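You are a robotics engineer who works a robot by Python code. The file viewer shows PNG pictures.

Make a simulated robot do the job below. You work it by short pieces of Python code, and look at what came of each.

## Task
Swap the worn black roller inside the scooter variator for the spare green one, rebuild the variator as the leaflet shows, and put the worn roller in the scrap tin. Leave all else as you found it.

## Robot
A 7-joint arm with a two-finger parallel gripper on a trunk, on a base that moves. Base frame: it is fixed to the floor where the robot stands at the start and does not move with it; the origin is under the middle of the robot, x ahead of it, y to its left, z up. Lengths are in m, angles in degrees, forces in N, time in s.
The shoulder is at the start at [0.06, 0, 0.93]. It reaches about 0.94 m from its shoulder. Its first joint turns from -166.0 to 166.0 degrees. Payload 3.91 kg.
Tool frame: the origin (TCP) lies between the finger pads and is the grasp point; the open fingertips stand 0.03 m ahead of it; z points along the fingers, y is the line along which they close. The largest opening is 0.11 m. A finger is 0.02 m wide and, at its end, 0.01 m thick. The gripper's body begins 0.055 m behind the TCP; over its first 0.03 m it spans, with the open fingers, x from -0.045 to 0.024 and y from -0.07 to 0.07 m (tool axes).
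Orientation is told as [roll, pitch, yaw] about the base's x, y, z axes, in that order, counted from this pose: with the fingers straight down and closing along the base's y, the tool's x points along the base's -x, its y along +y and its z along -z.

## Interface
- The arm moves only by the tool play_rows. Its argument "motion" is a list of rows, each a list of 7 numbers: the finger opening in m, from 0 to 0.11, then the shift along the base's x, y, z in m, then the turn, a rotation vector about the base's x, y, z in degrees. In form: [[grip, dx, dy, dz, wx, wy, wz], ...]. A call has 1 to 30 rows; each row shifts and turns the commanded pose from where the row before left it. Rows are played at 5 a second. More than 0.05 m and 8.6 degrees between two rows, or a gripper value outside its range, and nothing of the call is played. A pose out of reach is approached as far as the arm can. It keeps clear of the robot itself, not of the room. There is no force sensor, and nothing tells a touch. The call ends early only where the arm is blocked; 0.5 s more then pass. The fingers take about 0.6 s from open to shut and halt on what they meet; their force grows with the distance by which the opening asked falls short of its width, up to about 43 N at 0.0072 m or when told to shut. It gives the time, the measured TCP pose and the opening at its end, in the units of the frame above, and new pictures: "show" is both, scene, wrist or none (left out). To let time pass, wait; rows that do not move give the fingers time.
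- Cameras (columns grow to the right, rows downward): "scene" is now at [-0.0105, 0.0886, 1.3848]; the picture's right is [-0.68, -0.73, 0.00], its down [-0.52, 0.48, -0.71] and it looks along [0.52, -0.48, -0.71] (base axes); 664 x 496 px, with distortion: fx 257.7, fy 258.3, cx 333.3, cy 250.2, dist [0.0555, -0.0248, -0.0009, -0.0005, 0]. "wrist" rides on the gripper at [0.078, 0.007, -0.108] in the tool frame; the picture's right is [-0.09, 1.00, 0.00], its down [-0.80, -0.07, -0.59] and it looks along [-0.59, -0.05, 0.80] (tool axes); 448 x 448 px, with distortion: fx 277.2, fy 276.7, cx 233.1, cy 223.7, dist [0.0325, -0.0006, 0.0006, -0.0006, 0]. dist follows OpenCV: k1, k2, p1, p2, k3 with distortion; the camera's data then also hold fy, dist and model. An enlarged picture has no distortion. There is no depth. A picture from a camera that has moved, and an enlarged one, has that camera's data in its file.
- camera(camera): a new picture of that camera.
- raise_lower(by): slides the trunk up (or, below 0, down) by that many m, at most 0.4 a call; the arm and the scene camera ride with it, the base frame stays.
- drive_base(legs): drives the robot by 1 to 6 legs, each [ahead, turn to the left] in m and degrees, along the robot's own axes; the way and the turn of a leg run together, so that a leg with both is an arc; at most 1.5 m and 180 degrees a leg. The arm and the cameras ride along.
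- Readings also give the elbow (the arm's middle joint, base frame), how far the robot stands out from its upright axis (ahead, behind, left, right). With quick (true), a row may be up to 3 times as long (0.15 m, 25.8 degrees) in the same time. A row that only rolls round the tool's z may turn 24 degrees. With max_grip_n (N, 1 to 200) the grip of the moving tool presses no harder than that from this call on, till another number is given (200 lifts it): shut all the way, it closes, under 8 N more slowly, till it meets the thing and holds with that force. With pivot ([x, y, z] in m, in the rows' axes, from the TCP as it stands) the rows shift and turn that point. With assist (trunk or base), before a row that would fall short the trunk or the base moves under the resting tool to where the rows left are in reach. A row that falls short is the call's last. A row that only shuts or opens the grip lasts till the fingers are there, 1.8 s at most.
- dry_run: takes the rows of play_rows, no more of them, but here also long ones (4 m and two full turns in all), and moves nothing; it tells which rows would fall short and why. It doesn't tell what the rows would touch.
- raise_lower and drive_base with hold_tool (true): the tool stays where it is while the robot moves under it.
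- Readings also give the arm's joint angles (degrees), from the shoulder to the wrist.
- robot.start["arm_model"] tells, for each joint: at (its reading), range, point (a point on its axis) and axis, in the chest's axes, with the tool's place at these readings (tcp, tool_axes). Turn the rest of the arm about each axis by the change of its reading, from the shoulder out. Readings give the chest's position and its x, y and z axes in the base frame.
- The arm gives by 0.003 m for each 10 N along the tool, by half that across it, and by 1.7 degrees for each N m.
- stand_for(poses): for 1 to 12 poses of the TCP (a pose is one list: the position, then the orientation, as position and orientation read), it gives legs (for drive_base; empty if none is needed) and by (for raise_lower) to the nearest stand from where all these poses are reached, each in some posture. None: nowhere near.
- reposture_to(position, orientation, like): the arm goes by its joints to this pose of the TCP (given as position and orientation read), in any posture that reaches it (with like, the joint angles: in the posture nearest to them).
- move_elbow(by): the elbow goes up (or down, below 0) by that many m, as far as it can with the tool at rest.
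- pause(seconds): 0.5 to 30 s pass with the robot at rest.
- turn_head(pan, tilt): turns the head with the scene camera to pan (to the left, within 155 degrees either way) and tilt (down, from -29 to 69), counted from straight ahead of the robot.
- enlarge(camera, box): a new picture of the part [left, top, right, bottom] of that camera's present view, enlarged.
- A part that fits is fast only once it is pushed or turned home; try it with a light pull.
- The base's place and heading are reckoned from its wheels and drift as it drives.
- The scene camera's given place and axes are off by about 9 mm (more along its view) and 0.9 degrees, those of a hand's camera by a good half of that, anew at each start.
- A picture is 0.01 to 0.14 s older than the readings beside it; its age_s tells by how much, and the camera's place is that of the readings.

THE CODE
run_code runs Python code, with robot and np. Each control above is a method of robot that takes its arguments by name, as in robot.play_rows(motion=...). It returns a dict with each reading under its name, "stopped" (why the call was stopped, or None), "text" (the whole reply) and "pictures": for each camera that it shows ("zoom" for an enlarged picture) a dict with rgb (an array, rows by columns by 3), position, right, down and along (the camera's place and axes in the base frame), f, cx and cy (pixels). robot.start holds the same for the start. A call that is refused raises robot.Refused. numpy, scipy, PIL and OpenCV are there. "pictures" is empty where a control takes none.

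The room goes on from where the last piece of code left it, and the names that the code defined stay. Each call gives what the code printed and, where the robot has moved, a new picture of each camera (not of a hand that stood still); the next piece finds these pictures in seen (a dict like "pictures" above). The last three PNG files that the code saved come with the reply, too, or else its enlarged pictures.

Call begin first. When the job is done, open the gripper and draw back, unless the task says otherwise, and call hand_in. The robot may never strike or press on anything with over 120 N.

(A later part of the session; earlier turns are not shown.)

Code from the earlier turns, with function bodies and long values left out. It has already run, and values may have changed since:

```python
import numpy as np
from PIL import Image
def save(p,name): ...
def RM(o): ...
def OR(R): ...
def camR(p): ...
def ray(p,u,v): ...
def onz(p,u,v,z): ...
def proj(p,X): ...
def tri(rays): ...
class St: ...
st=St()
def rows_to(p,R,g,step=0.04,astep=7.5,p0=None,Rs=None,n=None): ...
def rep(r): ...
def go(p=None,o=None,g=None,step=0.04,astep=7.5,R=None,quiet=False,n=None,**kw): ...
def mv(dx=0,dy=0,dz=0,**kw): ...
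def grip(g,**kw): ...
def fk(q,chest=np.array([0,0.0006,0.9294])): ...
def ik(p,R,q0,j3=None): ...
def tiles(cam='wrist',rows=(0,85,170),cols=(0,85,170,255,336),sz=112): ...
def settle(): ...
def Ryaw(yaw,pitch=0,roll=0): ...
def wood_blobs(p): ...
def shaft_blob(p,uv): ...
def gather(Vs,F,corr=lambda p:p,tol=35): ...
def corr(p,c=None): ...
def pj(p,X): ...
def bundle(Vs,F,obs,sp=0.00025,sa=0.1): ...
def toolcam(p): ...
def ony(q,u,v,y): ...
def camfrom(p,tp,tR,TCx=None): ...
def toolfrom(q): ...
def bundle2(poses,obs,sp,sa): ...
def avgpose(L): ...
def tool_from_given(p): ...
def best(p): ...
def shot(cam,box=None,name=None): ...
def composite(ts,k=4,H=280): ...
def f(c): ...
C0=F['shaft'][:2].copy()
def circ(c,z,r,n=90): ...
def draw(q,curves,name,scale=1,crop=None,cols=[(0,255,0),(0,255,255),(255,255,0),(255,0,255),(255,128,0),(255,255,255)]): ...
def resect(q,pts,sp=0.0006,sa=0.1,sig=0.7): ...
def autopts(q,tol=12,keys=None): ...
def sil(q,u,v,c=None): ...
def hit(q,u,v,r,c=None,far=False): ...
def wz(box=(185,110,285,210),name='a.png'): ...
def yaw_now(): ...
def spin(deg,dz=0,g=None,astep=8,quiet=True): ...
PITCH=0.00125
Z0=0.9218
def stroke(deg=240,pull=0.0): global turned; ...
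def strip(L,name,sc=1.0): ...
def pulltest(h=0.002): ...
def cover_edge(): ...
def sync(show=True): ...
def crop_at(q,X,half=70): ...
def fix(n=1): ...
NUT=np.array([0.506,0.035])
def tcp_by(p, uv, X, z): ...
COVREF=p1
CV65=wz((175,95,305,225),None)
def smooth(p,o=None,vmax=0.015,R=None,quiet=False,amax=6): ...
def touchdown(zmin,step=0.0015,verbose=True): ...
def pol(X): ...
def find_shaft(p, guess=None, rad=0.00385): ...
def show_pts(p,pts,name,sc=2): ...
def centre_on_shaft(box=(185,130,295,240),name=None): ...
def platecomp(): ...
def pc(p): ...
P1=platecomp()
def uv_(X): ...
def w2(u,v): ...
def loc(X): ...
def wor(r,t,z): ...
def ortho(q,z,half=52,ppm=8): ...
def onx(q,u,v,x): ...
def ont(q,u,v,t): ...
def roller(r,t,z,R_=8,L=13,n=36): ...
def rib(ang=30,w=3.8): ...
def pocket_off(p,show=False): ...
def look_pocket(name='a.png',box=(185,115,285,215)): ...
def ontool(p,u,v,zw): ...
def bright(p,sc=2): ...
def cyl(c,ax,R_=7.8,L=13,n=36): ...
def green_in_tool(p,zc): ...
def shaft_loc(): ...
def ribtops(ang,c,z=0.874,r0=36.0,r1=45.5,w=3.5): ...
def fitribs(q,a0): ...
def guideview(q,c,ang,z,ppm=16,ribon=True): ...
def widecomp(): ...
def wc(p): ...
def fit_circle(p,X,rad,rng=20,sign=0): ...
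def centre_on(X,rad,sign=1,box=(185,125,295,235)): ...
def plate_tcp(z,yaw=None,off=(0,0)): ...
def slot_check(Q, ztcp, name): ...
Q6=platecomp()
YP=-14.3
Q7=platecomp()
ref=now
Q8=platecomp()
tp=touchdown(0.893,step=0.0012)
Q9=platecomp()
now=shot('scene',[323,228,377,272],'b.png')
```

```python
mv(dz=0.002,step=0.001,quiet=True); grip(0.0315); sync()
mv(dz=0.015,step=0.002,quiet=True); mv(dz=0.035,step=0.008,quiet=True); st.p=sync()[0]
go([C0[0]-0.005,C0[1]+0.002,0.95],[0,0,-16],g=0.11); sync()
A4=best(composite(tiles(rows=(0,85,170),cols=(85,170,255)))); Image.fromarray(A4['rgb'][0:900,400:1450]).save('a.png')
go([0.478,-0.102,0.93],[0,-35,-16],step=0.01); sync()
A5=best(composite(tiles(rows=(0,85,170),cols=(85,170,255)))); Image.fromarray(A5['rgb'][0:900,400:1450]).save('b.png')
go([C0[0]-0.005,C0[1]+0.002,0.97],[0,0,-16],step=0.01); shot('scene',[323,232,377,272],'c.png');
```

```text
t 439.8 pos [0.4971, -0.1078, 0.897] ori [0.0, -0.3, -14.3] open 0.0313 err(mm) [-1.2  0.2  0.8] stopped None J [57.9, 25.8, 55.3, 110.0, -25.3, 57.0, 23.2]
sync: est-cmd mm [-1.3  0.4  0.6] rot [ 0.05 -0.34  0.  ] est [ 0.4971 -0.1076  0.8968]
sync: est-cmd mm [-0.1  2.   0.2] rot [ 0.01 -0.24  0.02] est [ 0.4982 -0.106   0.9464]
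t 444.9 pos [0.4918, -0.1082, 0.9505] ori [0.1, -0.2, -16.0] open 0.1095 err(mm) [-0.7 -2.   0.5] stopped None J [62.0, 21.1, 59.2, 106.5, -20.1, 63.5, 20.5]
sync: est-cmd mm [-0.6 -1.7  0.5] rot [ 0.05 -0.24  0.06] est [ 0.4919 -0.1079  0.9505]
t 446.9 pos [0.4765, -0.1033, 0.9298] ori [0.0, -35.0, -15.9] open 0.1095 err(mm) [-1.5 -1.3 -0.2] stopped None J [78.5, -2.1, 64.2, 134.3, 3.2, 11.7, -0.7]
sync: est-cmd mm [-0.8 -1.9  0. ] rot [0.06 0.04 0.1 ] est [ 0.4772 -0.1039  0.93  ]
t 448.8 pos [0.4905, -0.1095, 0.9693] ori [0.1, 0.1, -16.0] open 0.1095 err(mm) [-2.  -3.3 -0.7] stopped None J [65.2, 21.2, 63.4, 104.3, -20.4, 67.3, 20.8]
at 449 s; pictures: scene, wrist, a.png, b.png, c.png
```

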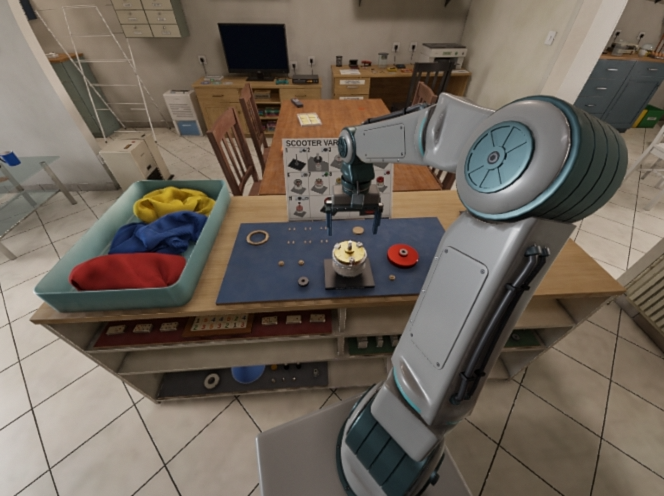

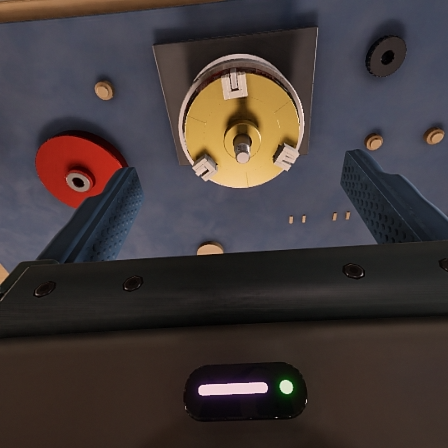

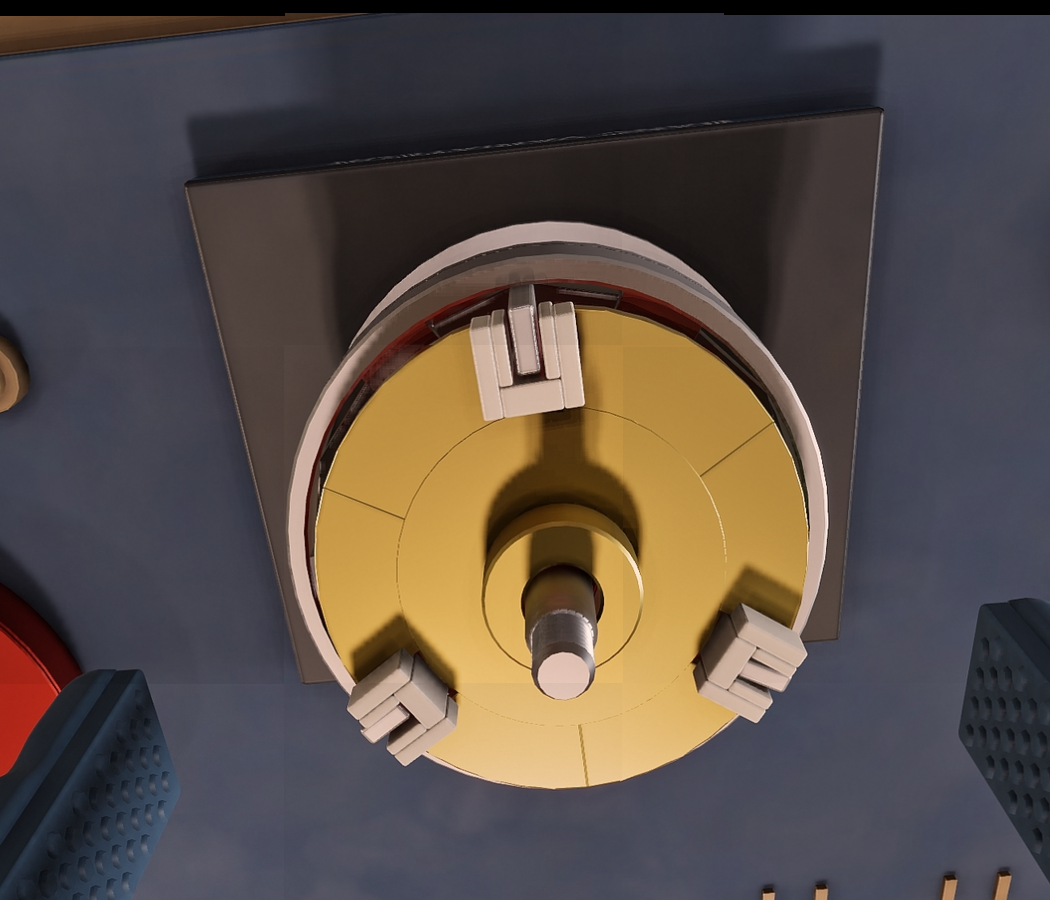

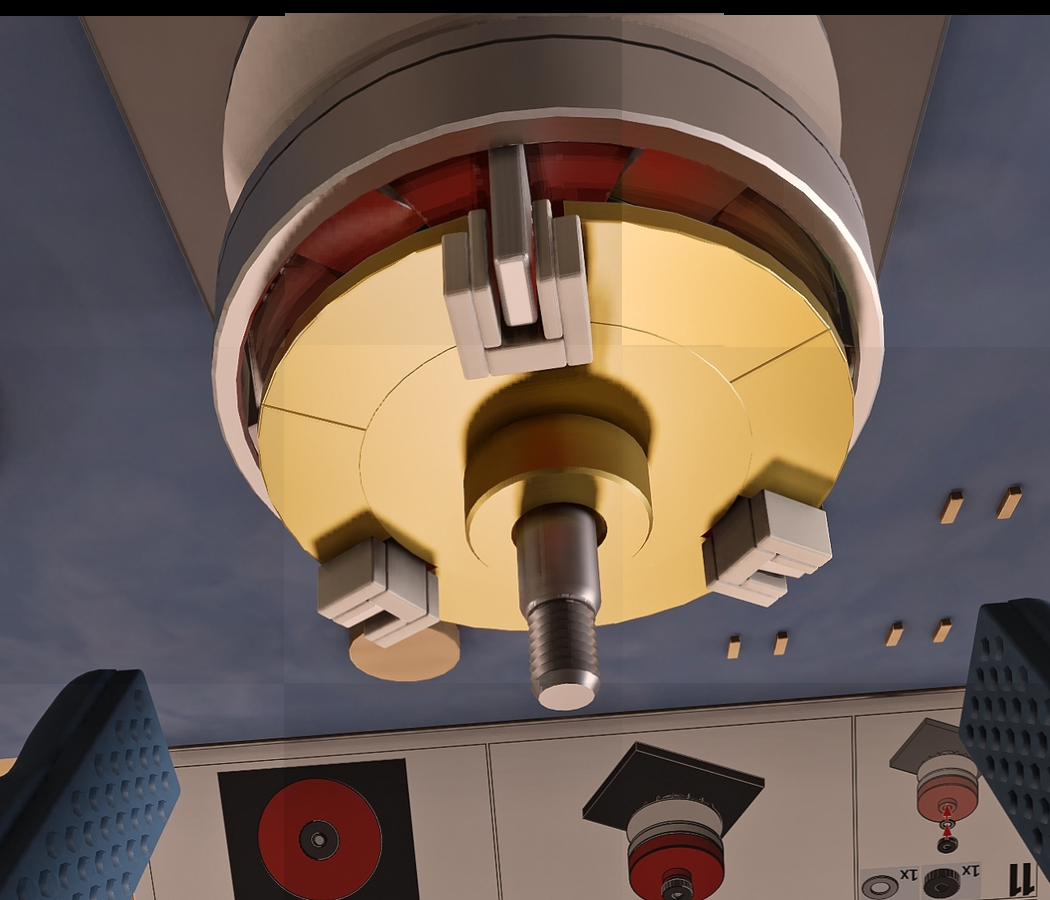

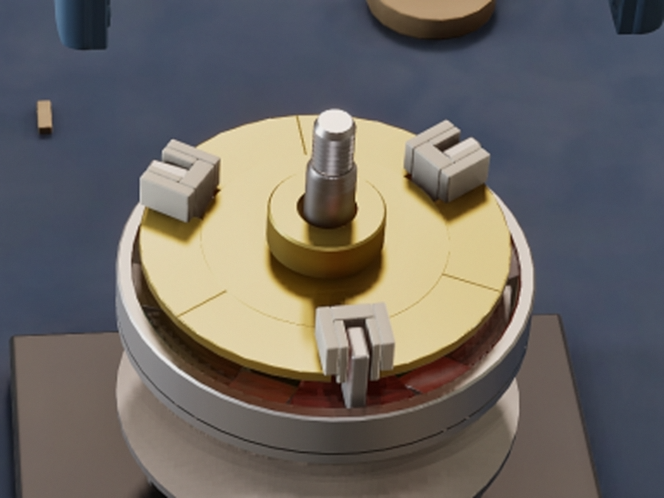

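```python
st.p=sync()[0]
ZW=0.8898-(0.9093-0.8121)
Cc=np.array([0.5059,-0.3078,ZW])
go([Cc[0],Cc[1],0.97],g=0.045,step=0.035); go([Cc[0],Cc[1],0.835],step=0.025); t,im1=centre_on(Cc,0.0068)
st.p[:2]=t[:2]; go([Cc[0],Cc[1],0.8122],step=0.005); t,im2=centre_on(Cc,0.0068)
Image.fromarray(np.hstack([im1,im2])).save('a.png')
```

```text
sync: est-cmd mm [-1.  -2.8 -0.5] rot [ 0.11 -0.05  0.01] est [ 0.4914 -0.1089  0.9695]
t 450.9 pos [0.5052, -0.3063, 0.9714] ori [0.2, 0.1, -15.9] open 0.0614 err(mm) [-0.7  1.5  1.4] stopped None J [69.8, 35.2, 54.9, 83.6, -28.8, 76.3, 2.8]
t 453.0 pos [0.504, -0.3074, 0.8351] ori [0.1, 0.3, -15.8] open 0.0445 err(mm) [-1.9  0.4  0.1] stopped None J [67.7, 43.3, 49.3, 94.3, -36.9, 60.1, 9.0]
vision-target mm [-1.59  0.66] est [-2.08  0.5 ] z est 0.836 cmd [ 0.5059 -0.3078  0.835 ]
t 454.8 pos [0.5073, -0.309, 0.8128] ori [0.1, 0.3, -15.8] open 0.0445 err(mm) [ 1.4 -1.2  0.6] stopped None J [66.5, 45.2, 47.5, 94.7, -38.2, 57.8, 9.8]
vision-target mm [ 1.07 -0.19] est [ 1.05 -1.14] z est 0.8125 cmd [ 0.5059 -0.3078  0.8122]
at 455 s; pictures: scene, wrist, a.png
```

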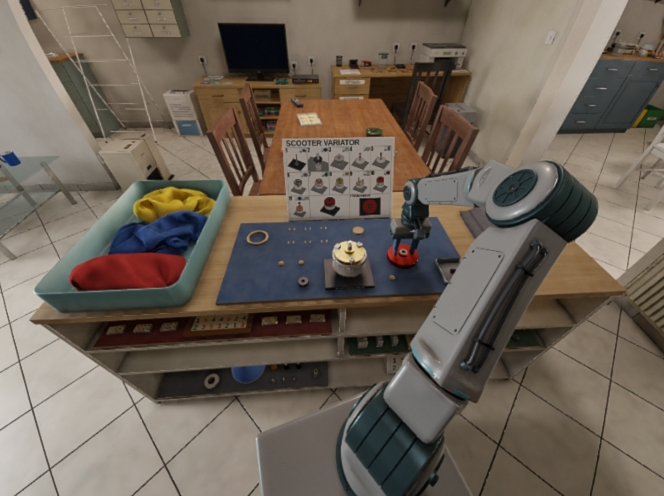

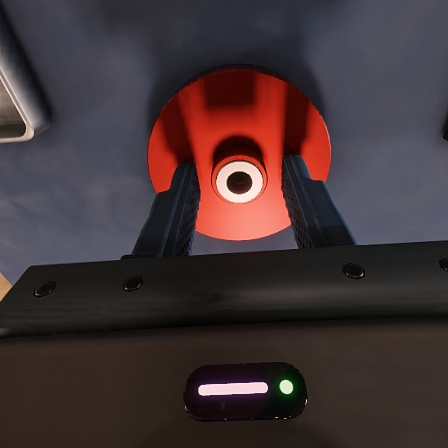

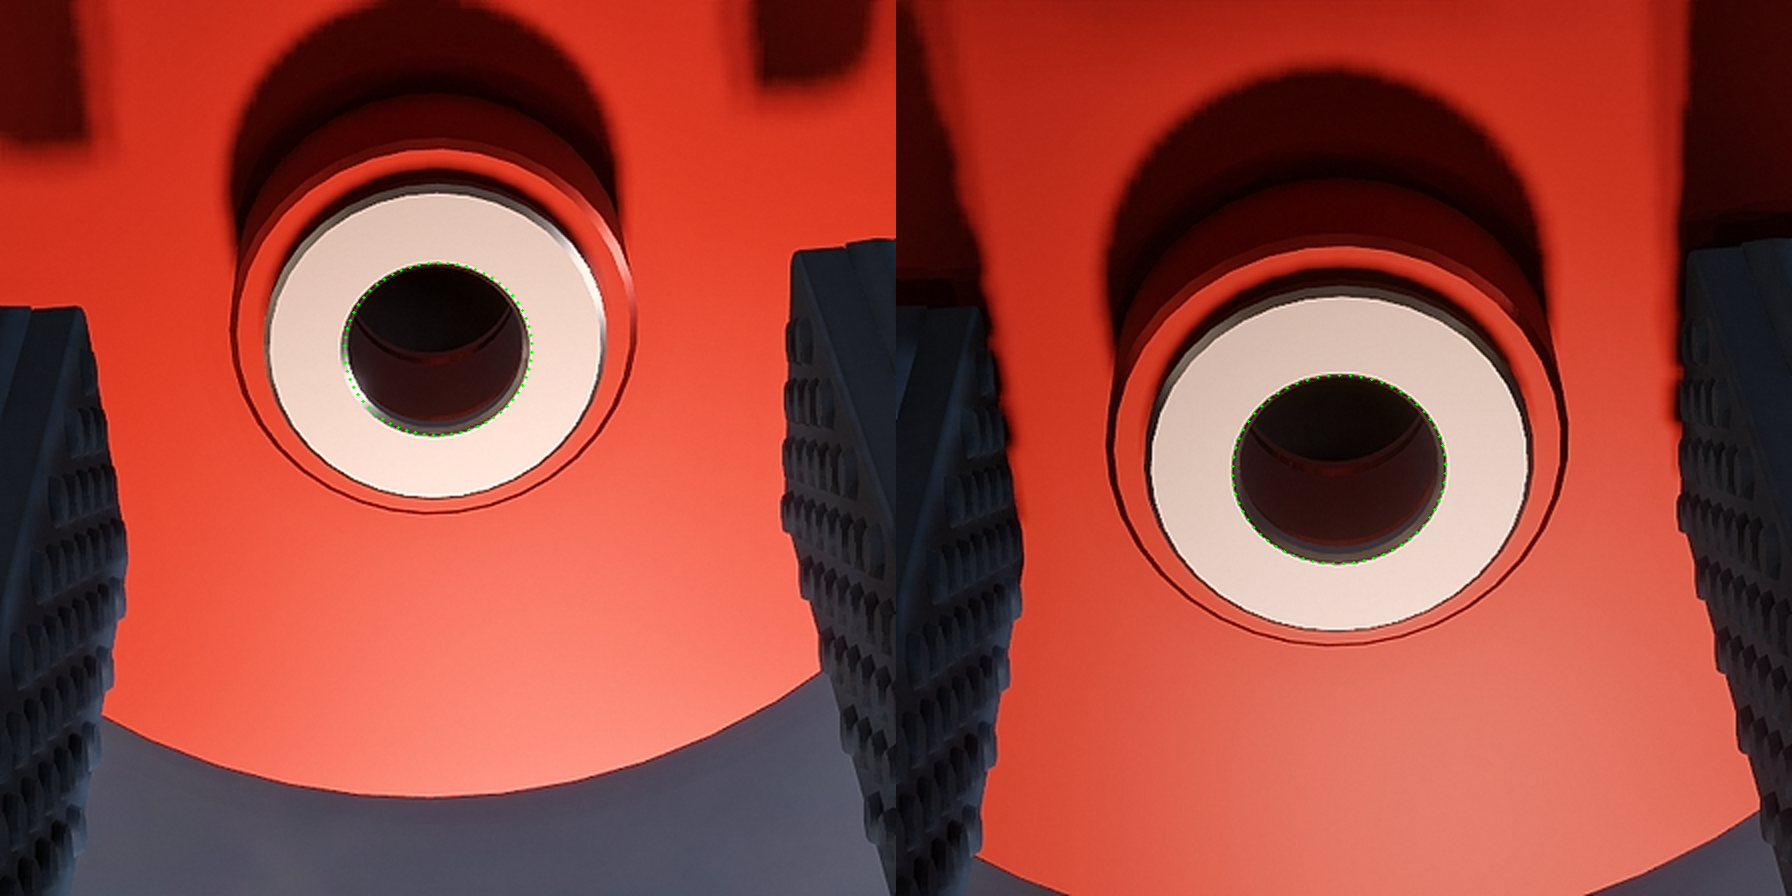

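```python
st.p[:2]=t[:2]; go([Cc[0],Cc[1],0.8122],quiet=True); t,im2=centre_on(Cc,0.0068)
grip(0.0,max_grip_n=30); mv(dz=0.012,step=0.002,quiet=True); sync()
pw=wz((185,125,295,235),None); qt=toolcam(pw)
uv,c=fit_circle(qt,np.array([0,0,0.0195]),0.0068,sign=1); WH=onz(qt,*uv,0.0195); print('washer in tool',WH*1000)
def cov_tcp(z): o=RM([0,0,-16])@np.r_[WH[:2],0]; return np.r_[C0-o[:2],z]
smooth([st.p[0],st.p[1],0.975]); smooth(cov_tcp(0.975)); smooth(cov_tcp(0.957),vmax=0.005); tp,tR=sync()
p=wz((175,95,305,225),None); strip([CV65,p],'a.png',1.6)
K=best(composite(tiles(rows=(0,85),cols=(85,170,255)))); draw(K,[ribtops(167.9,C0+np.array([-0.85,0])/1000)[0],circ(C0+np.array([-0.0005,0]),0.8564,0.0498,120)],'b.png',1,[400,0,1450,700]);
shot('scene',[320,215,380,275],'c.png');
```

```text
vision-target mm [0.02 0.11] est [ 0.09 -0.47] z est 0.8127 cmd [ 0.5059 -0.3078  0.8122]
t 457.6 pos [0.5062, -0.3083, 0.8128] ori [0.1, 0.3, -15.8] open 0.0293 err(mm) [ 0.3 -0.5  0.6] stopped None J [66.5, 45.1, 47.5, 94.8, -38.1, 57.7, 9.7]
sync: est-cmd mm [ 0.7 -0.7 -0.1] rot [0.11 0.18 0.19] est [ 0.5066 -0.3085  0.8241]
washer in tool [ 0.1581 -0.1428 19.5   ]
t 463.4 pos [0.5062, -0.3074, 0.9762] ori [0.1, 0.3, -15.8] open 0.0293 err(mm) [0.3 0.4 1.2] stopped None J [69.9, 35.6, 55.8, 82.8, -29.5, 77.3, 3.2]
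t 468.2 pos [0.4979, -0.1082, 0.976] ori [0.1, 0.2, -15.8] open 0.0293 err(mm) [ 0.2 -0.1  1. ] stopped None J [63.9, 22.1, 63.3, 102.5, -21.1, 68.6, 21.4]
t 469.6 pos [0.4993, -0.109, 0.9566] ori [0.2, 0.3, -15.8] open 0.0293 err(mm) [ 1.6 -0.9 -0.4] stopped None J [62.7, 23.3, 61.9, 104.2, -22.3, 66.2, 22.4]
sync: est-cmd mm [ 1.5 -0.6 -0.3] rot [0.18 0.2  0.17] est [ 0.4992 -0.1087  0.9567]
at 470 s; pictures: scene, wrist, a.png, b.png, c.png
```

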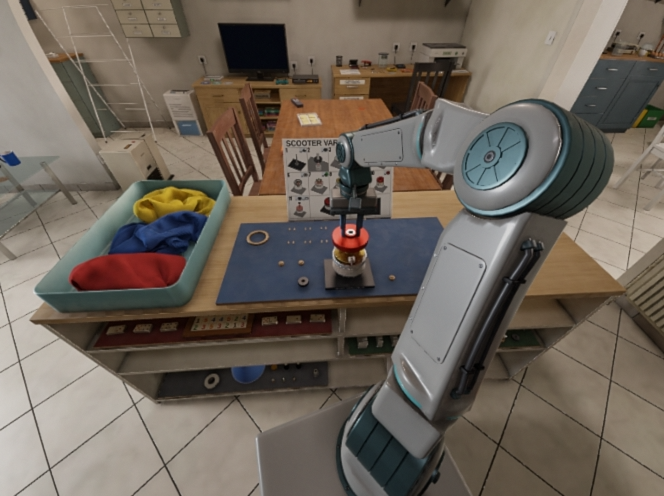

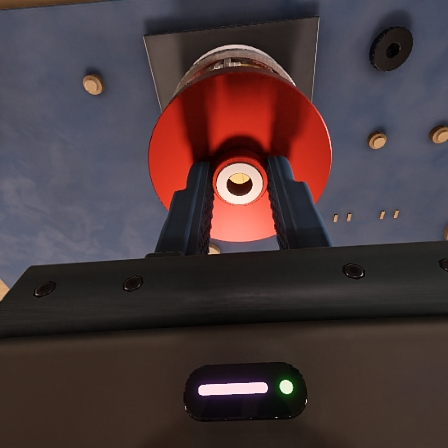

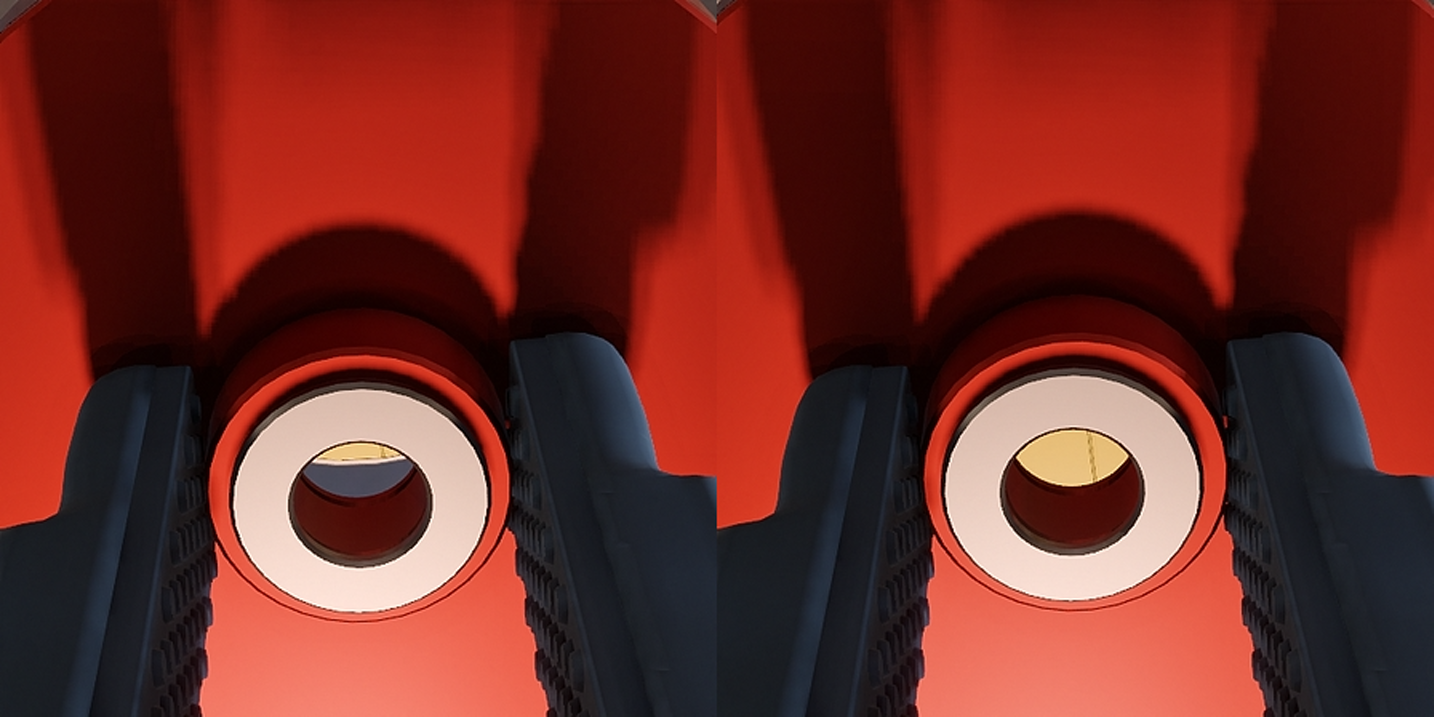

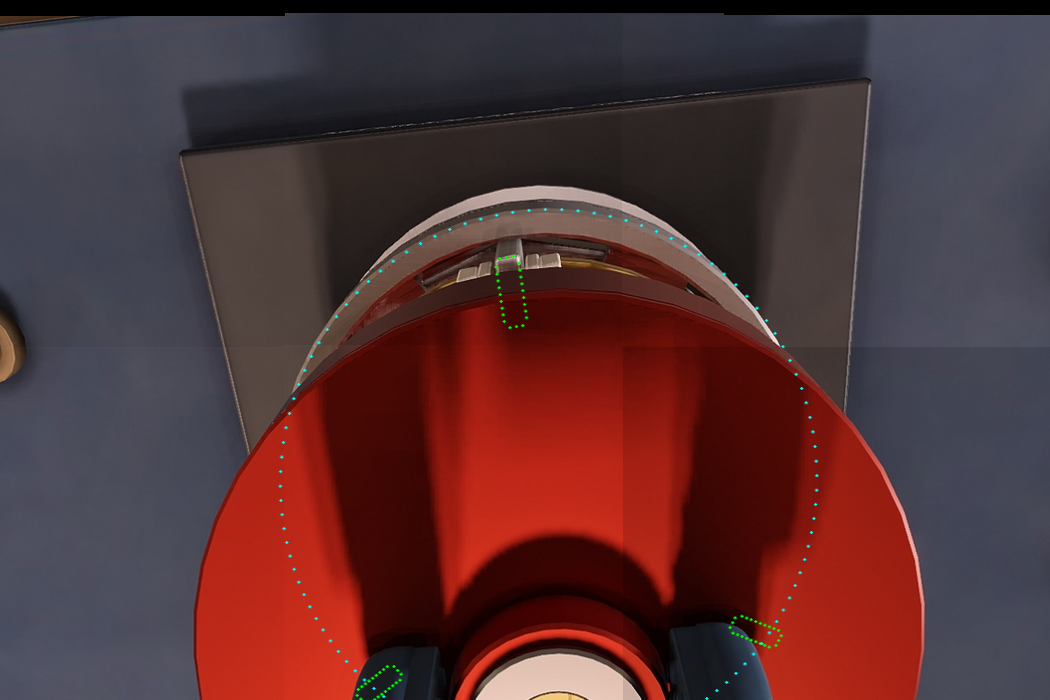

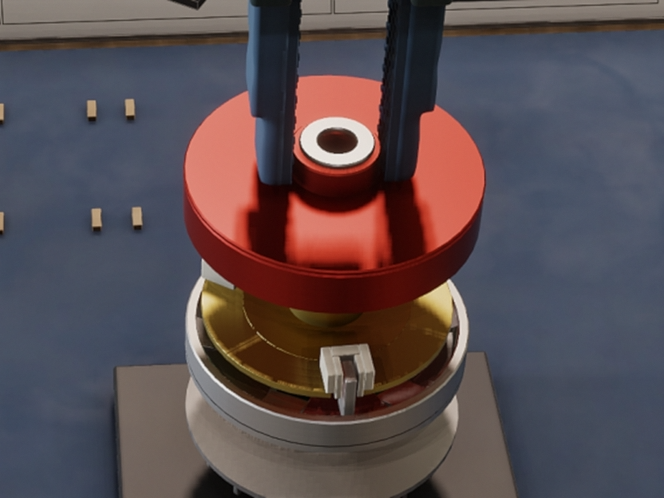

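```python
WH=np.array([0.0,0.0002,0.0195])
st.p[:2]+=[0.0012,-0.0003]
go(cov_tcp(0.9395),step=0.003,quiet=True); sync()
go(cov_tcp(0.929),step=0.0012,quiet=True); t,p=centre_on_shaft(box=(200,143,280,223),name='a.png'); print('want',((cov_tcp(0)[:2]-C0)*1000).round(2))
shot('scene',[320,222,380,282],'c.png');
```

```text
sync: est-cmd mm [-0.8  0.4  0.9] rot [0.13 0.17 0.19] est [ 0.4966 -0.1079  0.9404]
vision-C0 mm [-0.18  0.06] est-C0 [-0.97 -0.19] z est 0.9287 cmd [ 0.4974 -0.1083  0.929 ]
want [-0.06 -0.19]
at 475 s; pictures: scene, wrist, a.png, c.png
```

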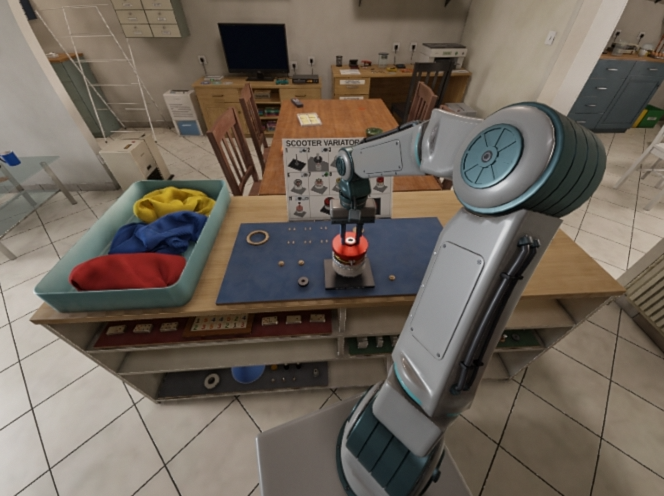

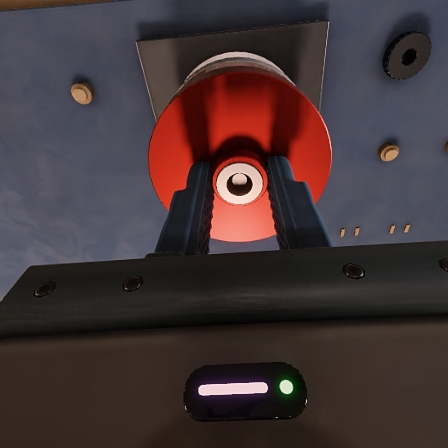

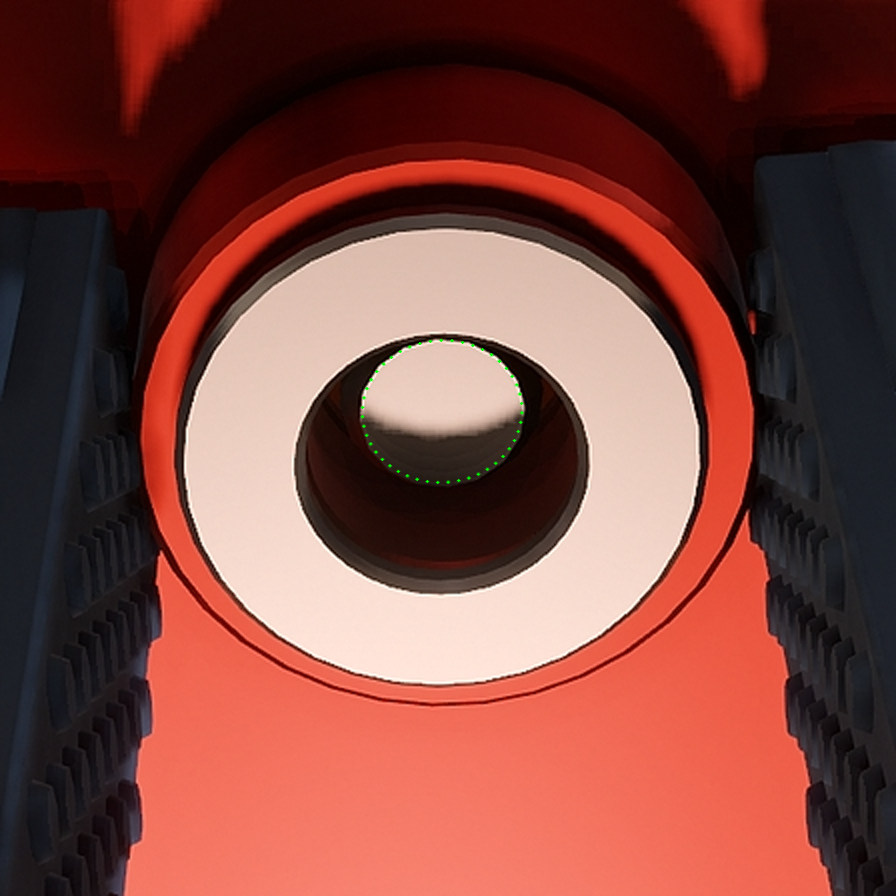

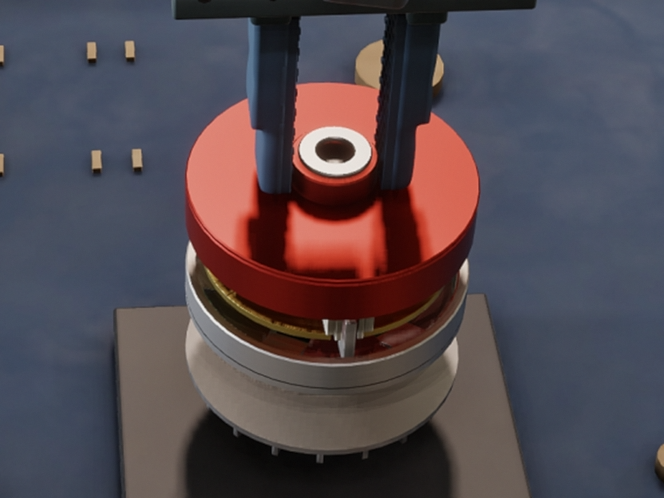

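```python
L=[]
for z in (0.924,0.920,0.915):
    go(np.r_[st.p[:2],z],step=0.001,quiet=True); t,p=centre_on_shaft(box=(195,143,285,233)); L.append(p)
    e=cov_tcp(0)[:2]-t[:2]
    if np.linalg.norm(e)>0.0006: st.p[:2]-=0.7*e; go(np.r_[st.p[:2]+0.7*e,z],quiet=True)
strip(L,'a.png',1.4); shot('scene',[320,222,380,282],'c.png');
```

```text
vision-C0 mm [-0.06  0.06] est-C0 [-0.58  0.  ] z est 0.9244 cmd [ 0.4974 -0.1083  0.924 ]
vision-C0 mm [0.19 0.23] est-C0 [-0.    1.18] z est 0.9212 cmd [ 0.4974 -0.1083  0.92  ]
vision-C0 mm [0.55 0.18] est-C0 [-0.5   0.27] z est 0.9151 cmd [ 0.4974 -0.1083  0.915 ]
at 480 s; pictures: scene, wrist, a.png, c.png
```

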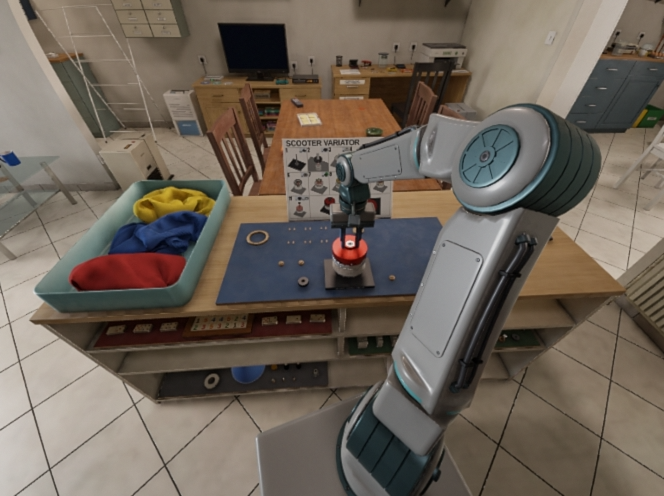

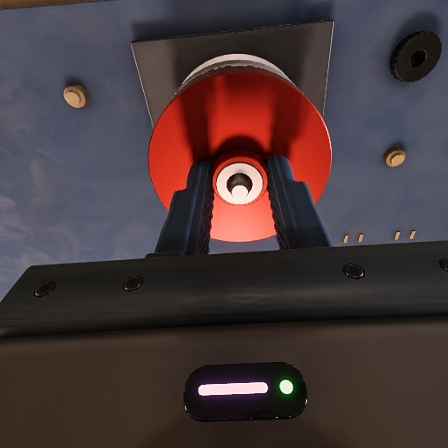

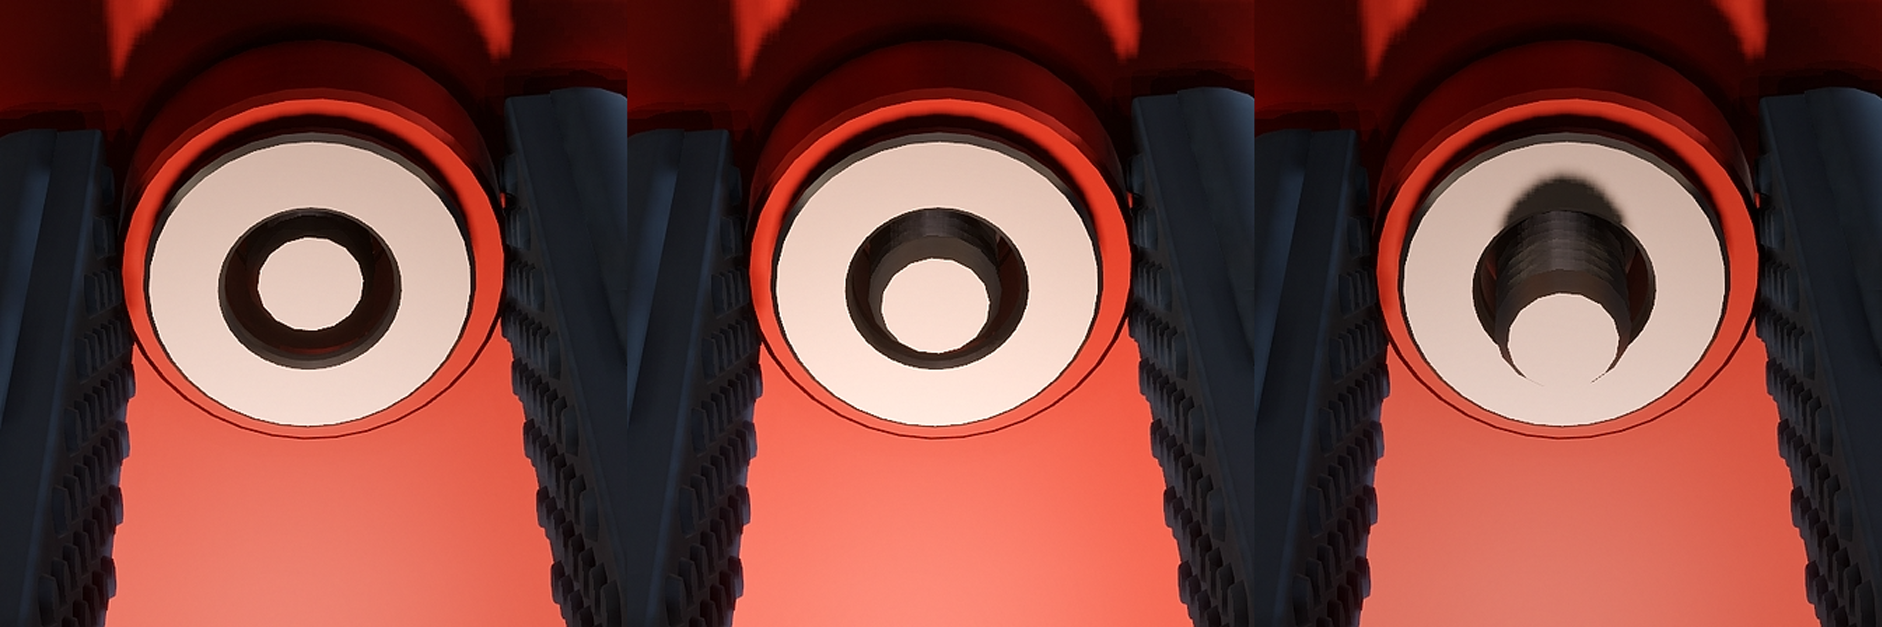

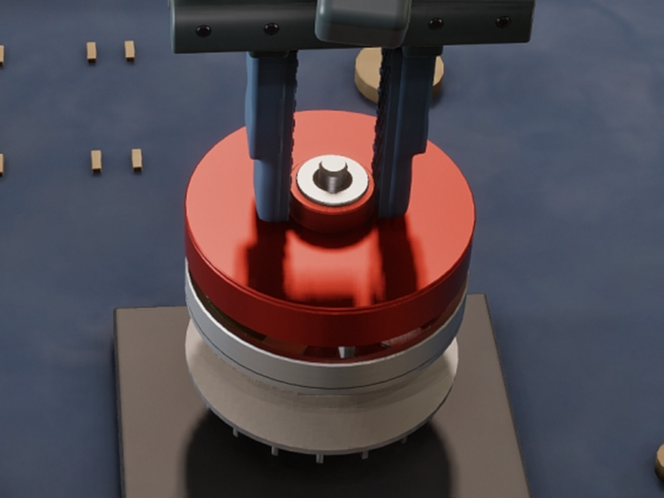

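```python
mv(dz=-0.003,step=0.001,quiet=True); tp=touchdown(0.905,step=0.0012); print(tp)
p=wz((175,95,305,225),None); strip([COVREF,p],'a.png',1.8)
mv(dz=0.0015,quiet=True); grip(0.042); mv(dz=0.05,step=0.006,quiet=True); st.p=sync()[0]
shot('scene',[325,222,375,260],'b.png');
```

```text
cmd 0.9108 est 0.9124 d [ 0.1  -0.05 -0.3 ] open 0.0293
cmd 0.9096 est 0.9101 d [-0.1  -0.63 -2.29] open 0.0293
cmd 0.9084 est 0.9100 d [-0.12  0.78 -0.08] open 0.0293
cmd 0.9072 est 0.9094 d [ 0.12 -0.31 -0.65] open 0.0293
cmd 0.9060 est 0.9093 d [ 0.15 -0.66 -0.  ] open 0.0293
None
t 487.1 pos [0.4964, -0.1085, 0.9078] ori [0.2, 0.0, -15.8] open 0.0421 err(mm) [-1.  -0.2  0.3] stopped None J [60.7, 26.5, 59.3, 109.0, -26.2, 59.5, 25.6]
sync: est-cmd mm [0.1 0.2 0.2] rot [ 0.24 -0.01  0.19] est [ 0.4975 -0.1081  0.9577]
at 490 s; pictures: scene, wrist, a.png, b.png
```

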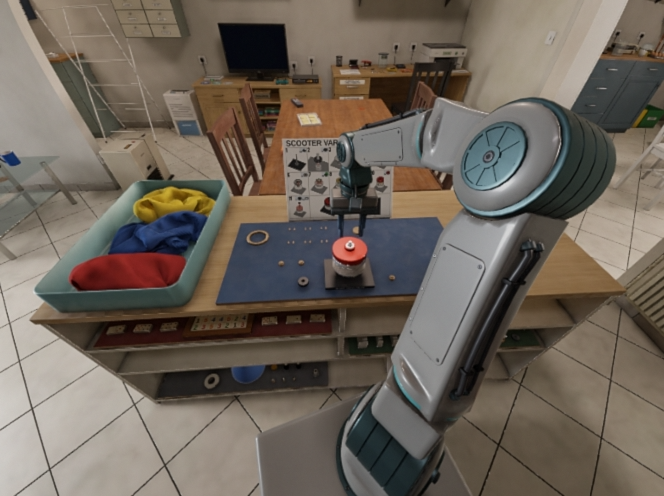

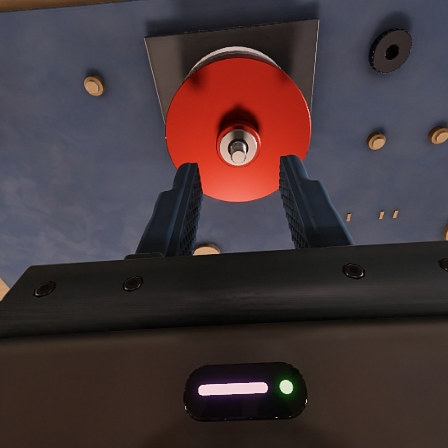

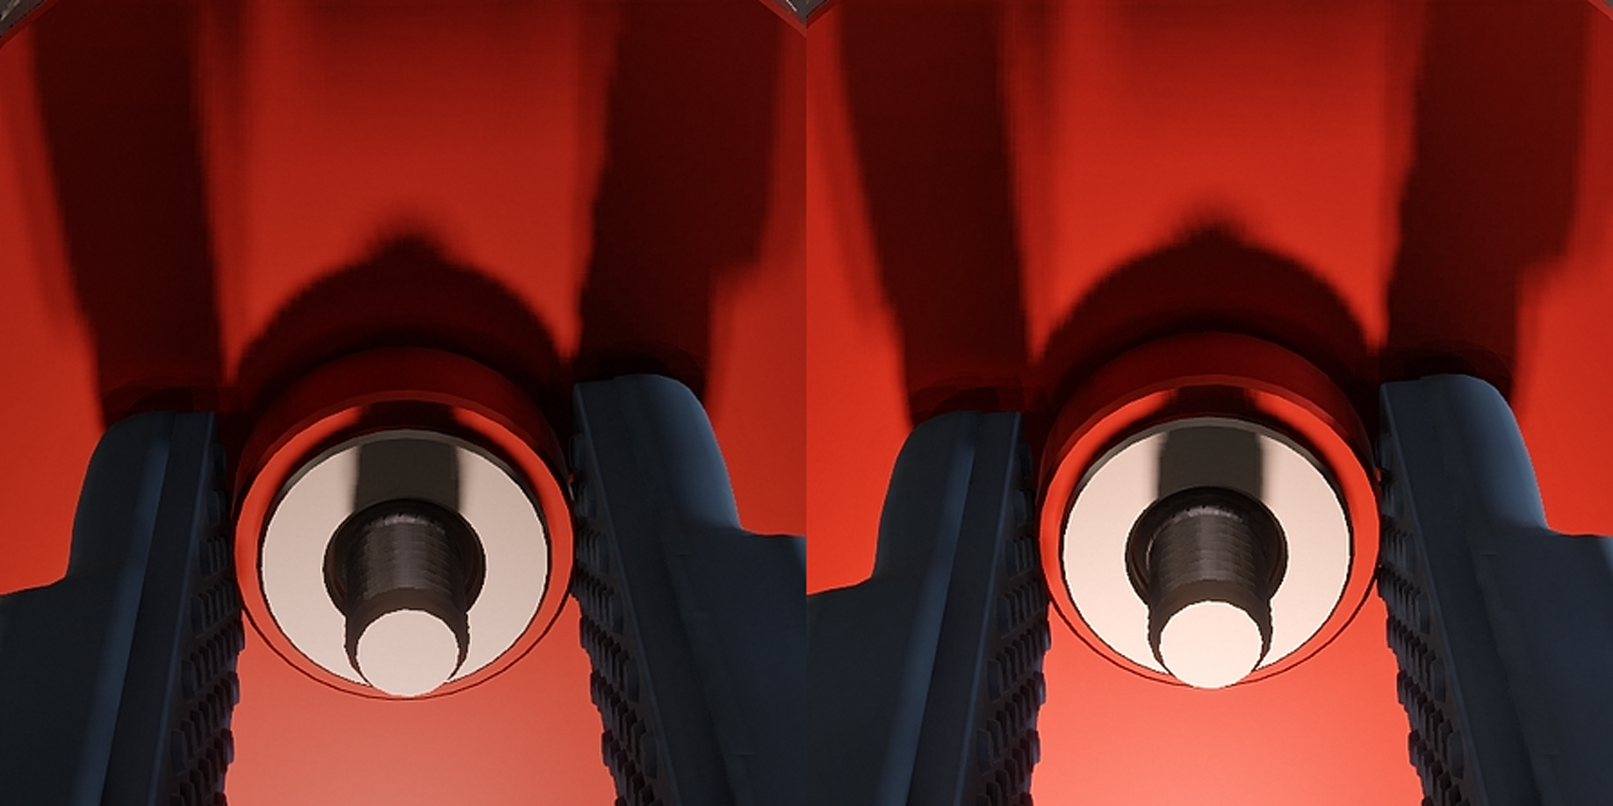

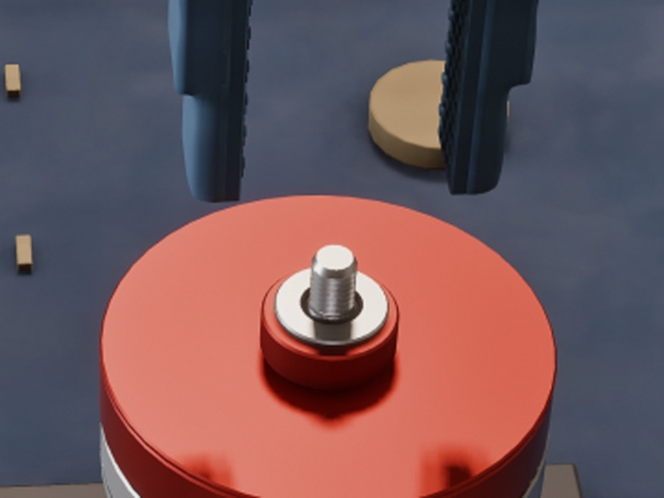

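```python
import inspect
print(NUT,C0,PITCH,Z0,st.p)
r=robot.camera(camera='wrist'); print(r['text'])
from PIL import Image
Image.fromarray(r['pictures']['wrist']['rgb']).resize((896,896)).save('w.png')
r=robot.camera(camera='scene')
Image.fromarray(r['pictures']['scene']['rgb']).resize((1328,992)).save('s.png')
```

```text
[0.506 0.035] [ 0.4975 -0.1082] 0.00125 0.9218 [ 0.4975 -0.1081  0.9577]
taken
at 490 s; pictures: w.png, s.png
```

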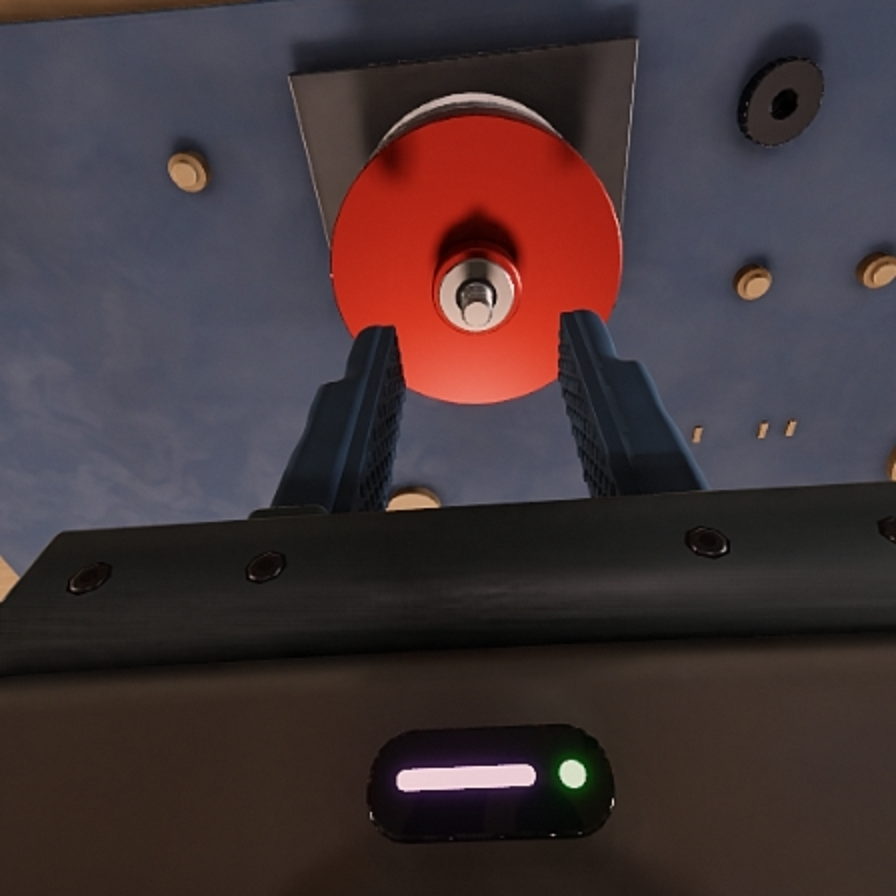

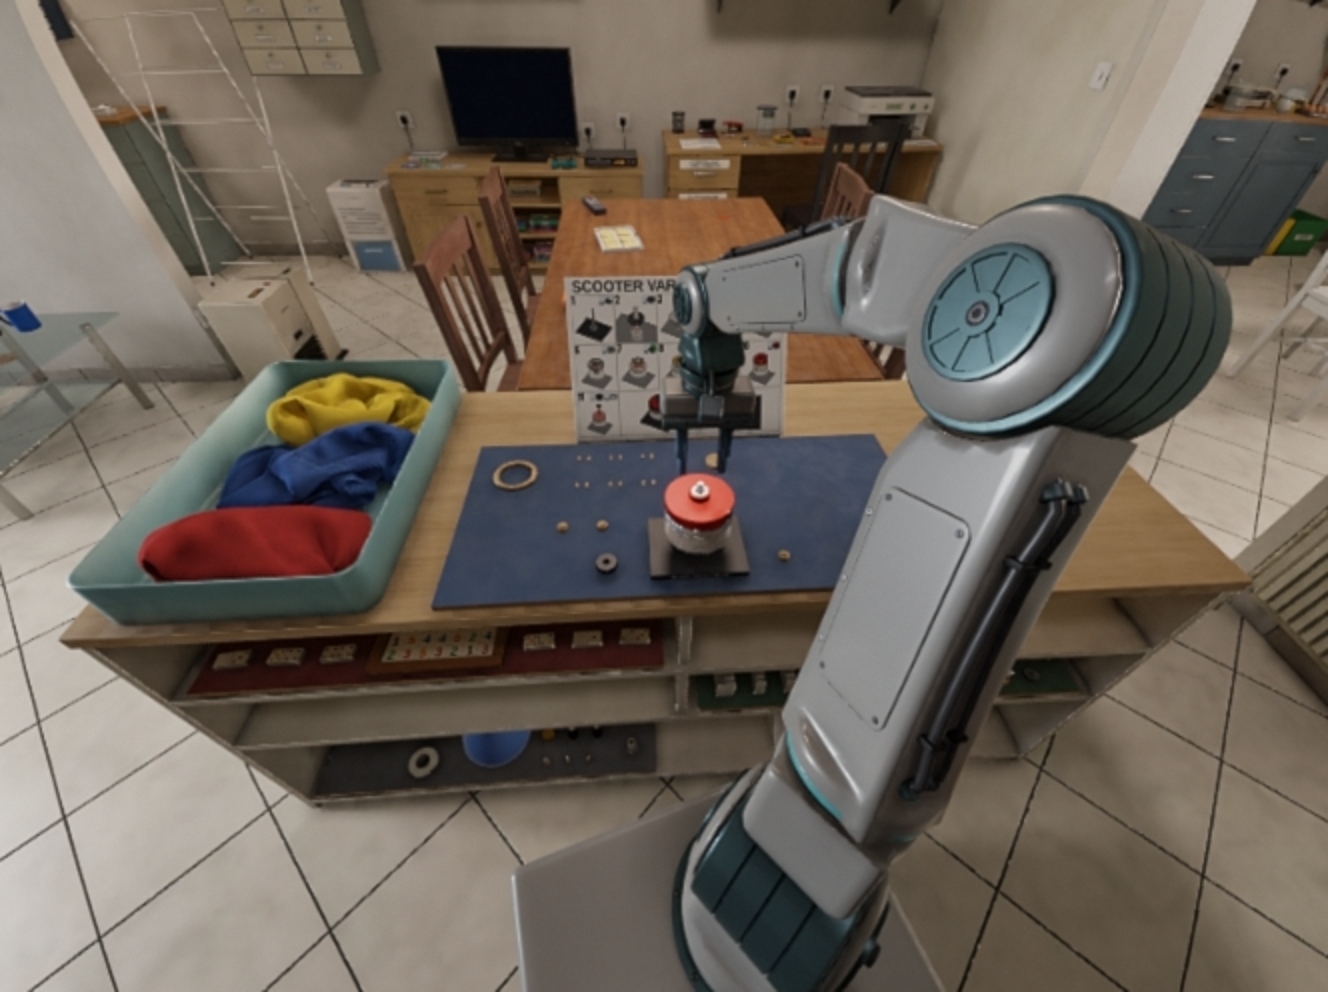

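```python
go([NUT[0],NUT[1],0.96],g=0.045,max_grip_n=45)
settle()
shot('scene',[275,130,405,230],'leaf.png')
smooth([NUT[0],NUT[1],0.83],vmax=0.03)
sync()
p=wz((170,110,310,250),'a.png')
```

```text
t 491.1 pos [0.5063, 0.0354, 0.9612] ori [0.0, 0.0, -15.9] open 0.0452 err(mm) [0.3 0.4 1.2] stopped None J [45.9, 22.4, 63.4, 104.8, -21.8, 66.4, 40.6]
t 493.3 pos [0.5046, 0.0351, 0.8309] ori [0.2, 0.2, -15.6] open 0.0452 err(mm) [-1.4  0.1  0.9] stopped None J [36.9, 32.3, 52.4, 114.5, -33.5, 49.6, 49.8]
sync: est-cmd mm [-0.   0.7  0.6] rot [0.22 0.09 0.35] est [0.506  0.0357 0.8306]
at 494 s; pictures: scene, wrist, leaf.png, a.png
```

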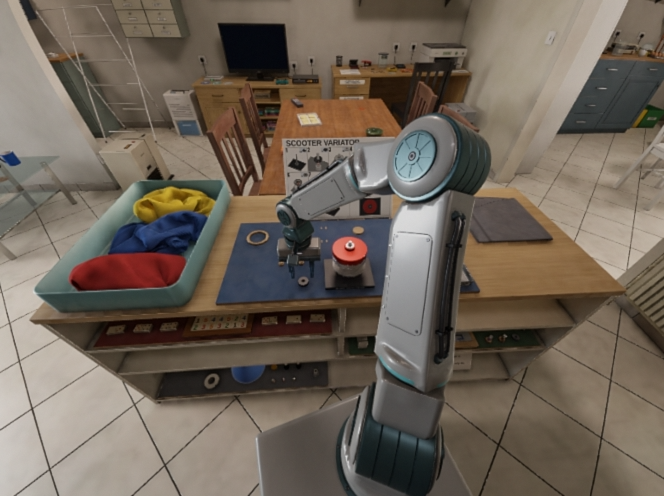

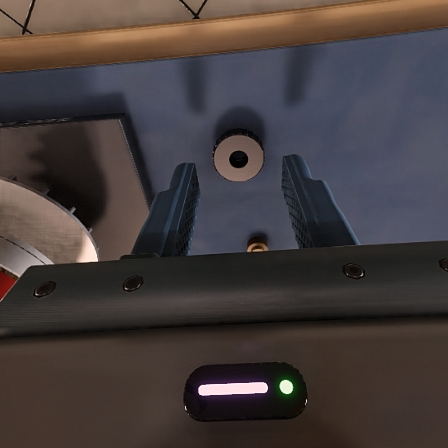

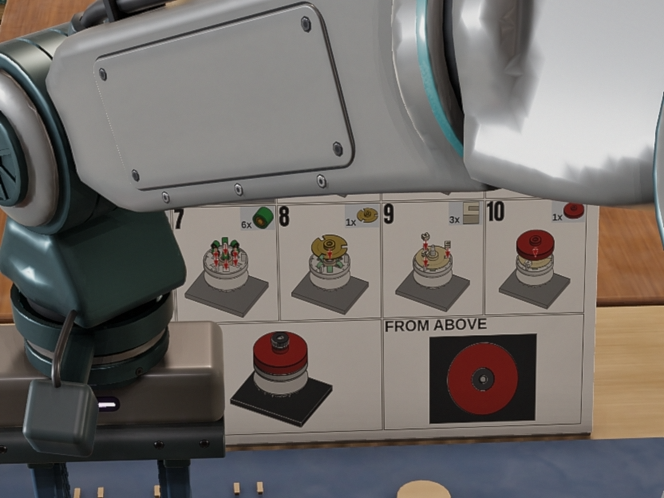

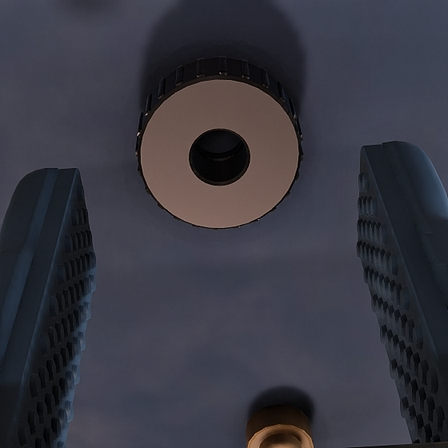

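```python
X=np.array([NUT[0],NUT[1],0.776])
uv,c=fit_circle(p,X,0.006,sign=1); Y=onz(p,*uv,0.776); print('hole',Y)
uv2,c2=fit_circle(p,X,0.016,sign=-1); Y2=onz(p,*uv2,0.776); print('rim',Y2)
show_pts(p,np.vstack([c,c2]),'a.png')
print(p['bp'])
```

```text
hole [0.5074 0.035  0.776 ]
rim [0.5064 0.035  0.776 ]
[0.506  0.0354 0.8304]
at 494 s; pictures: a.png
```

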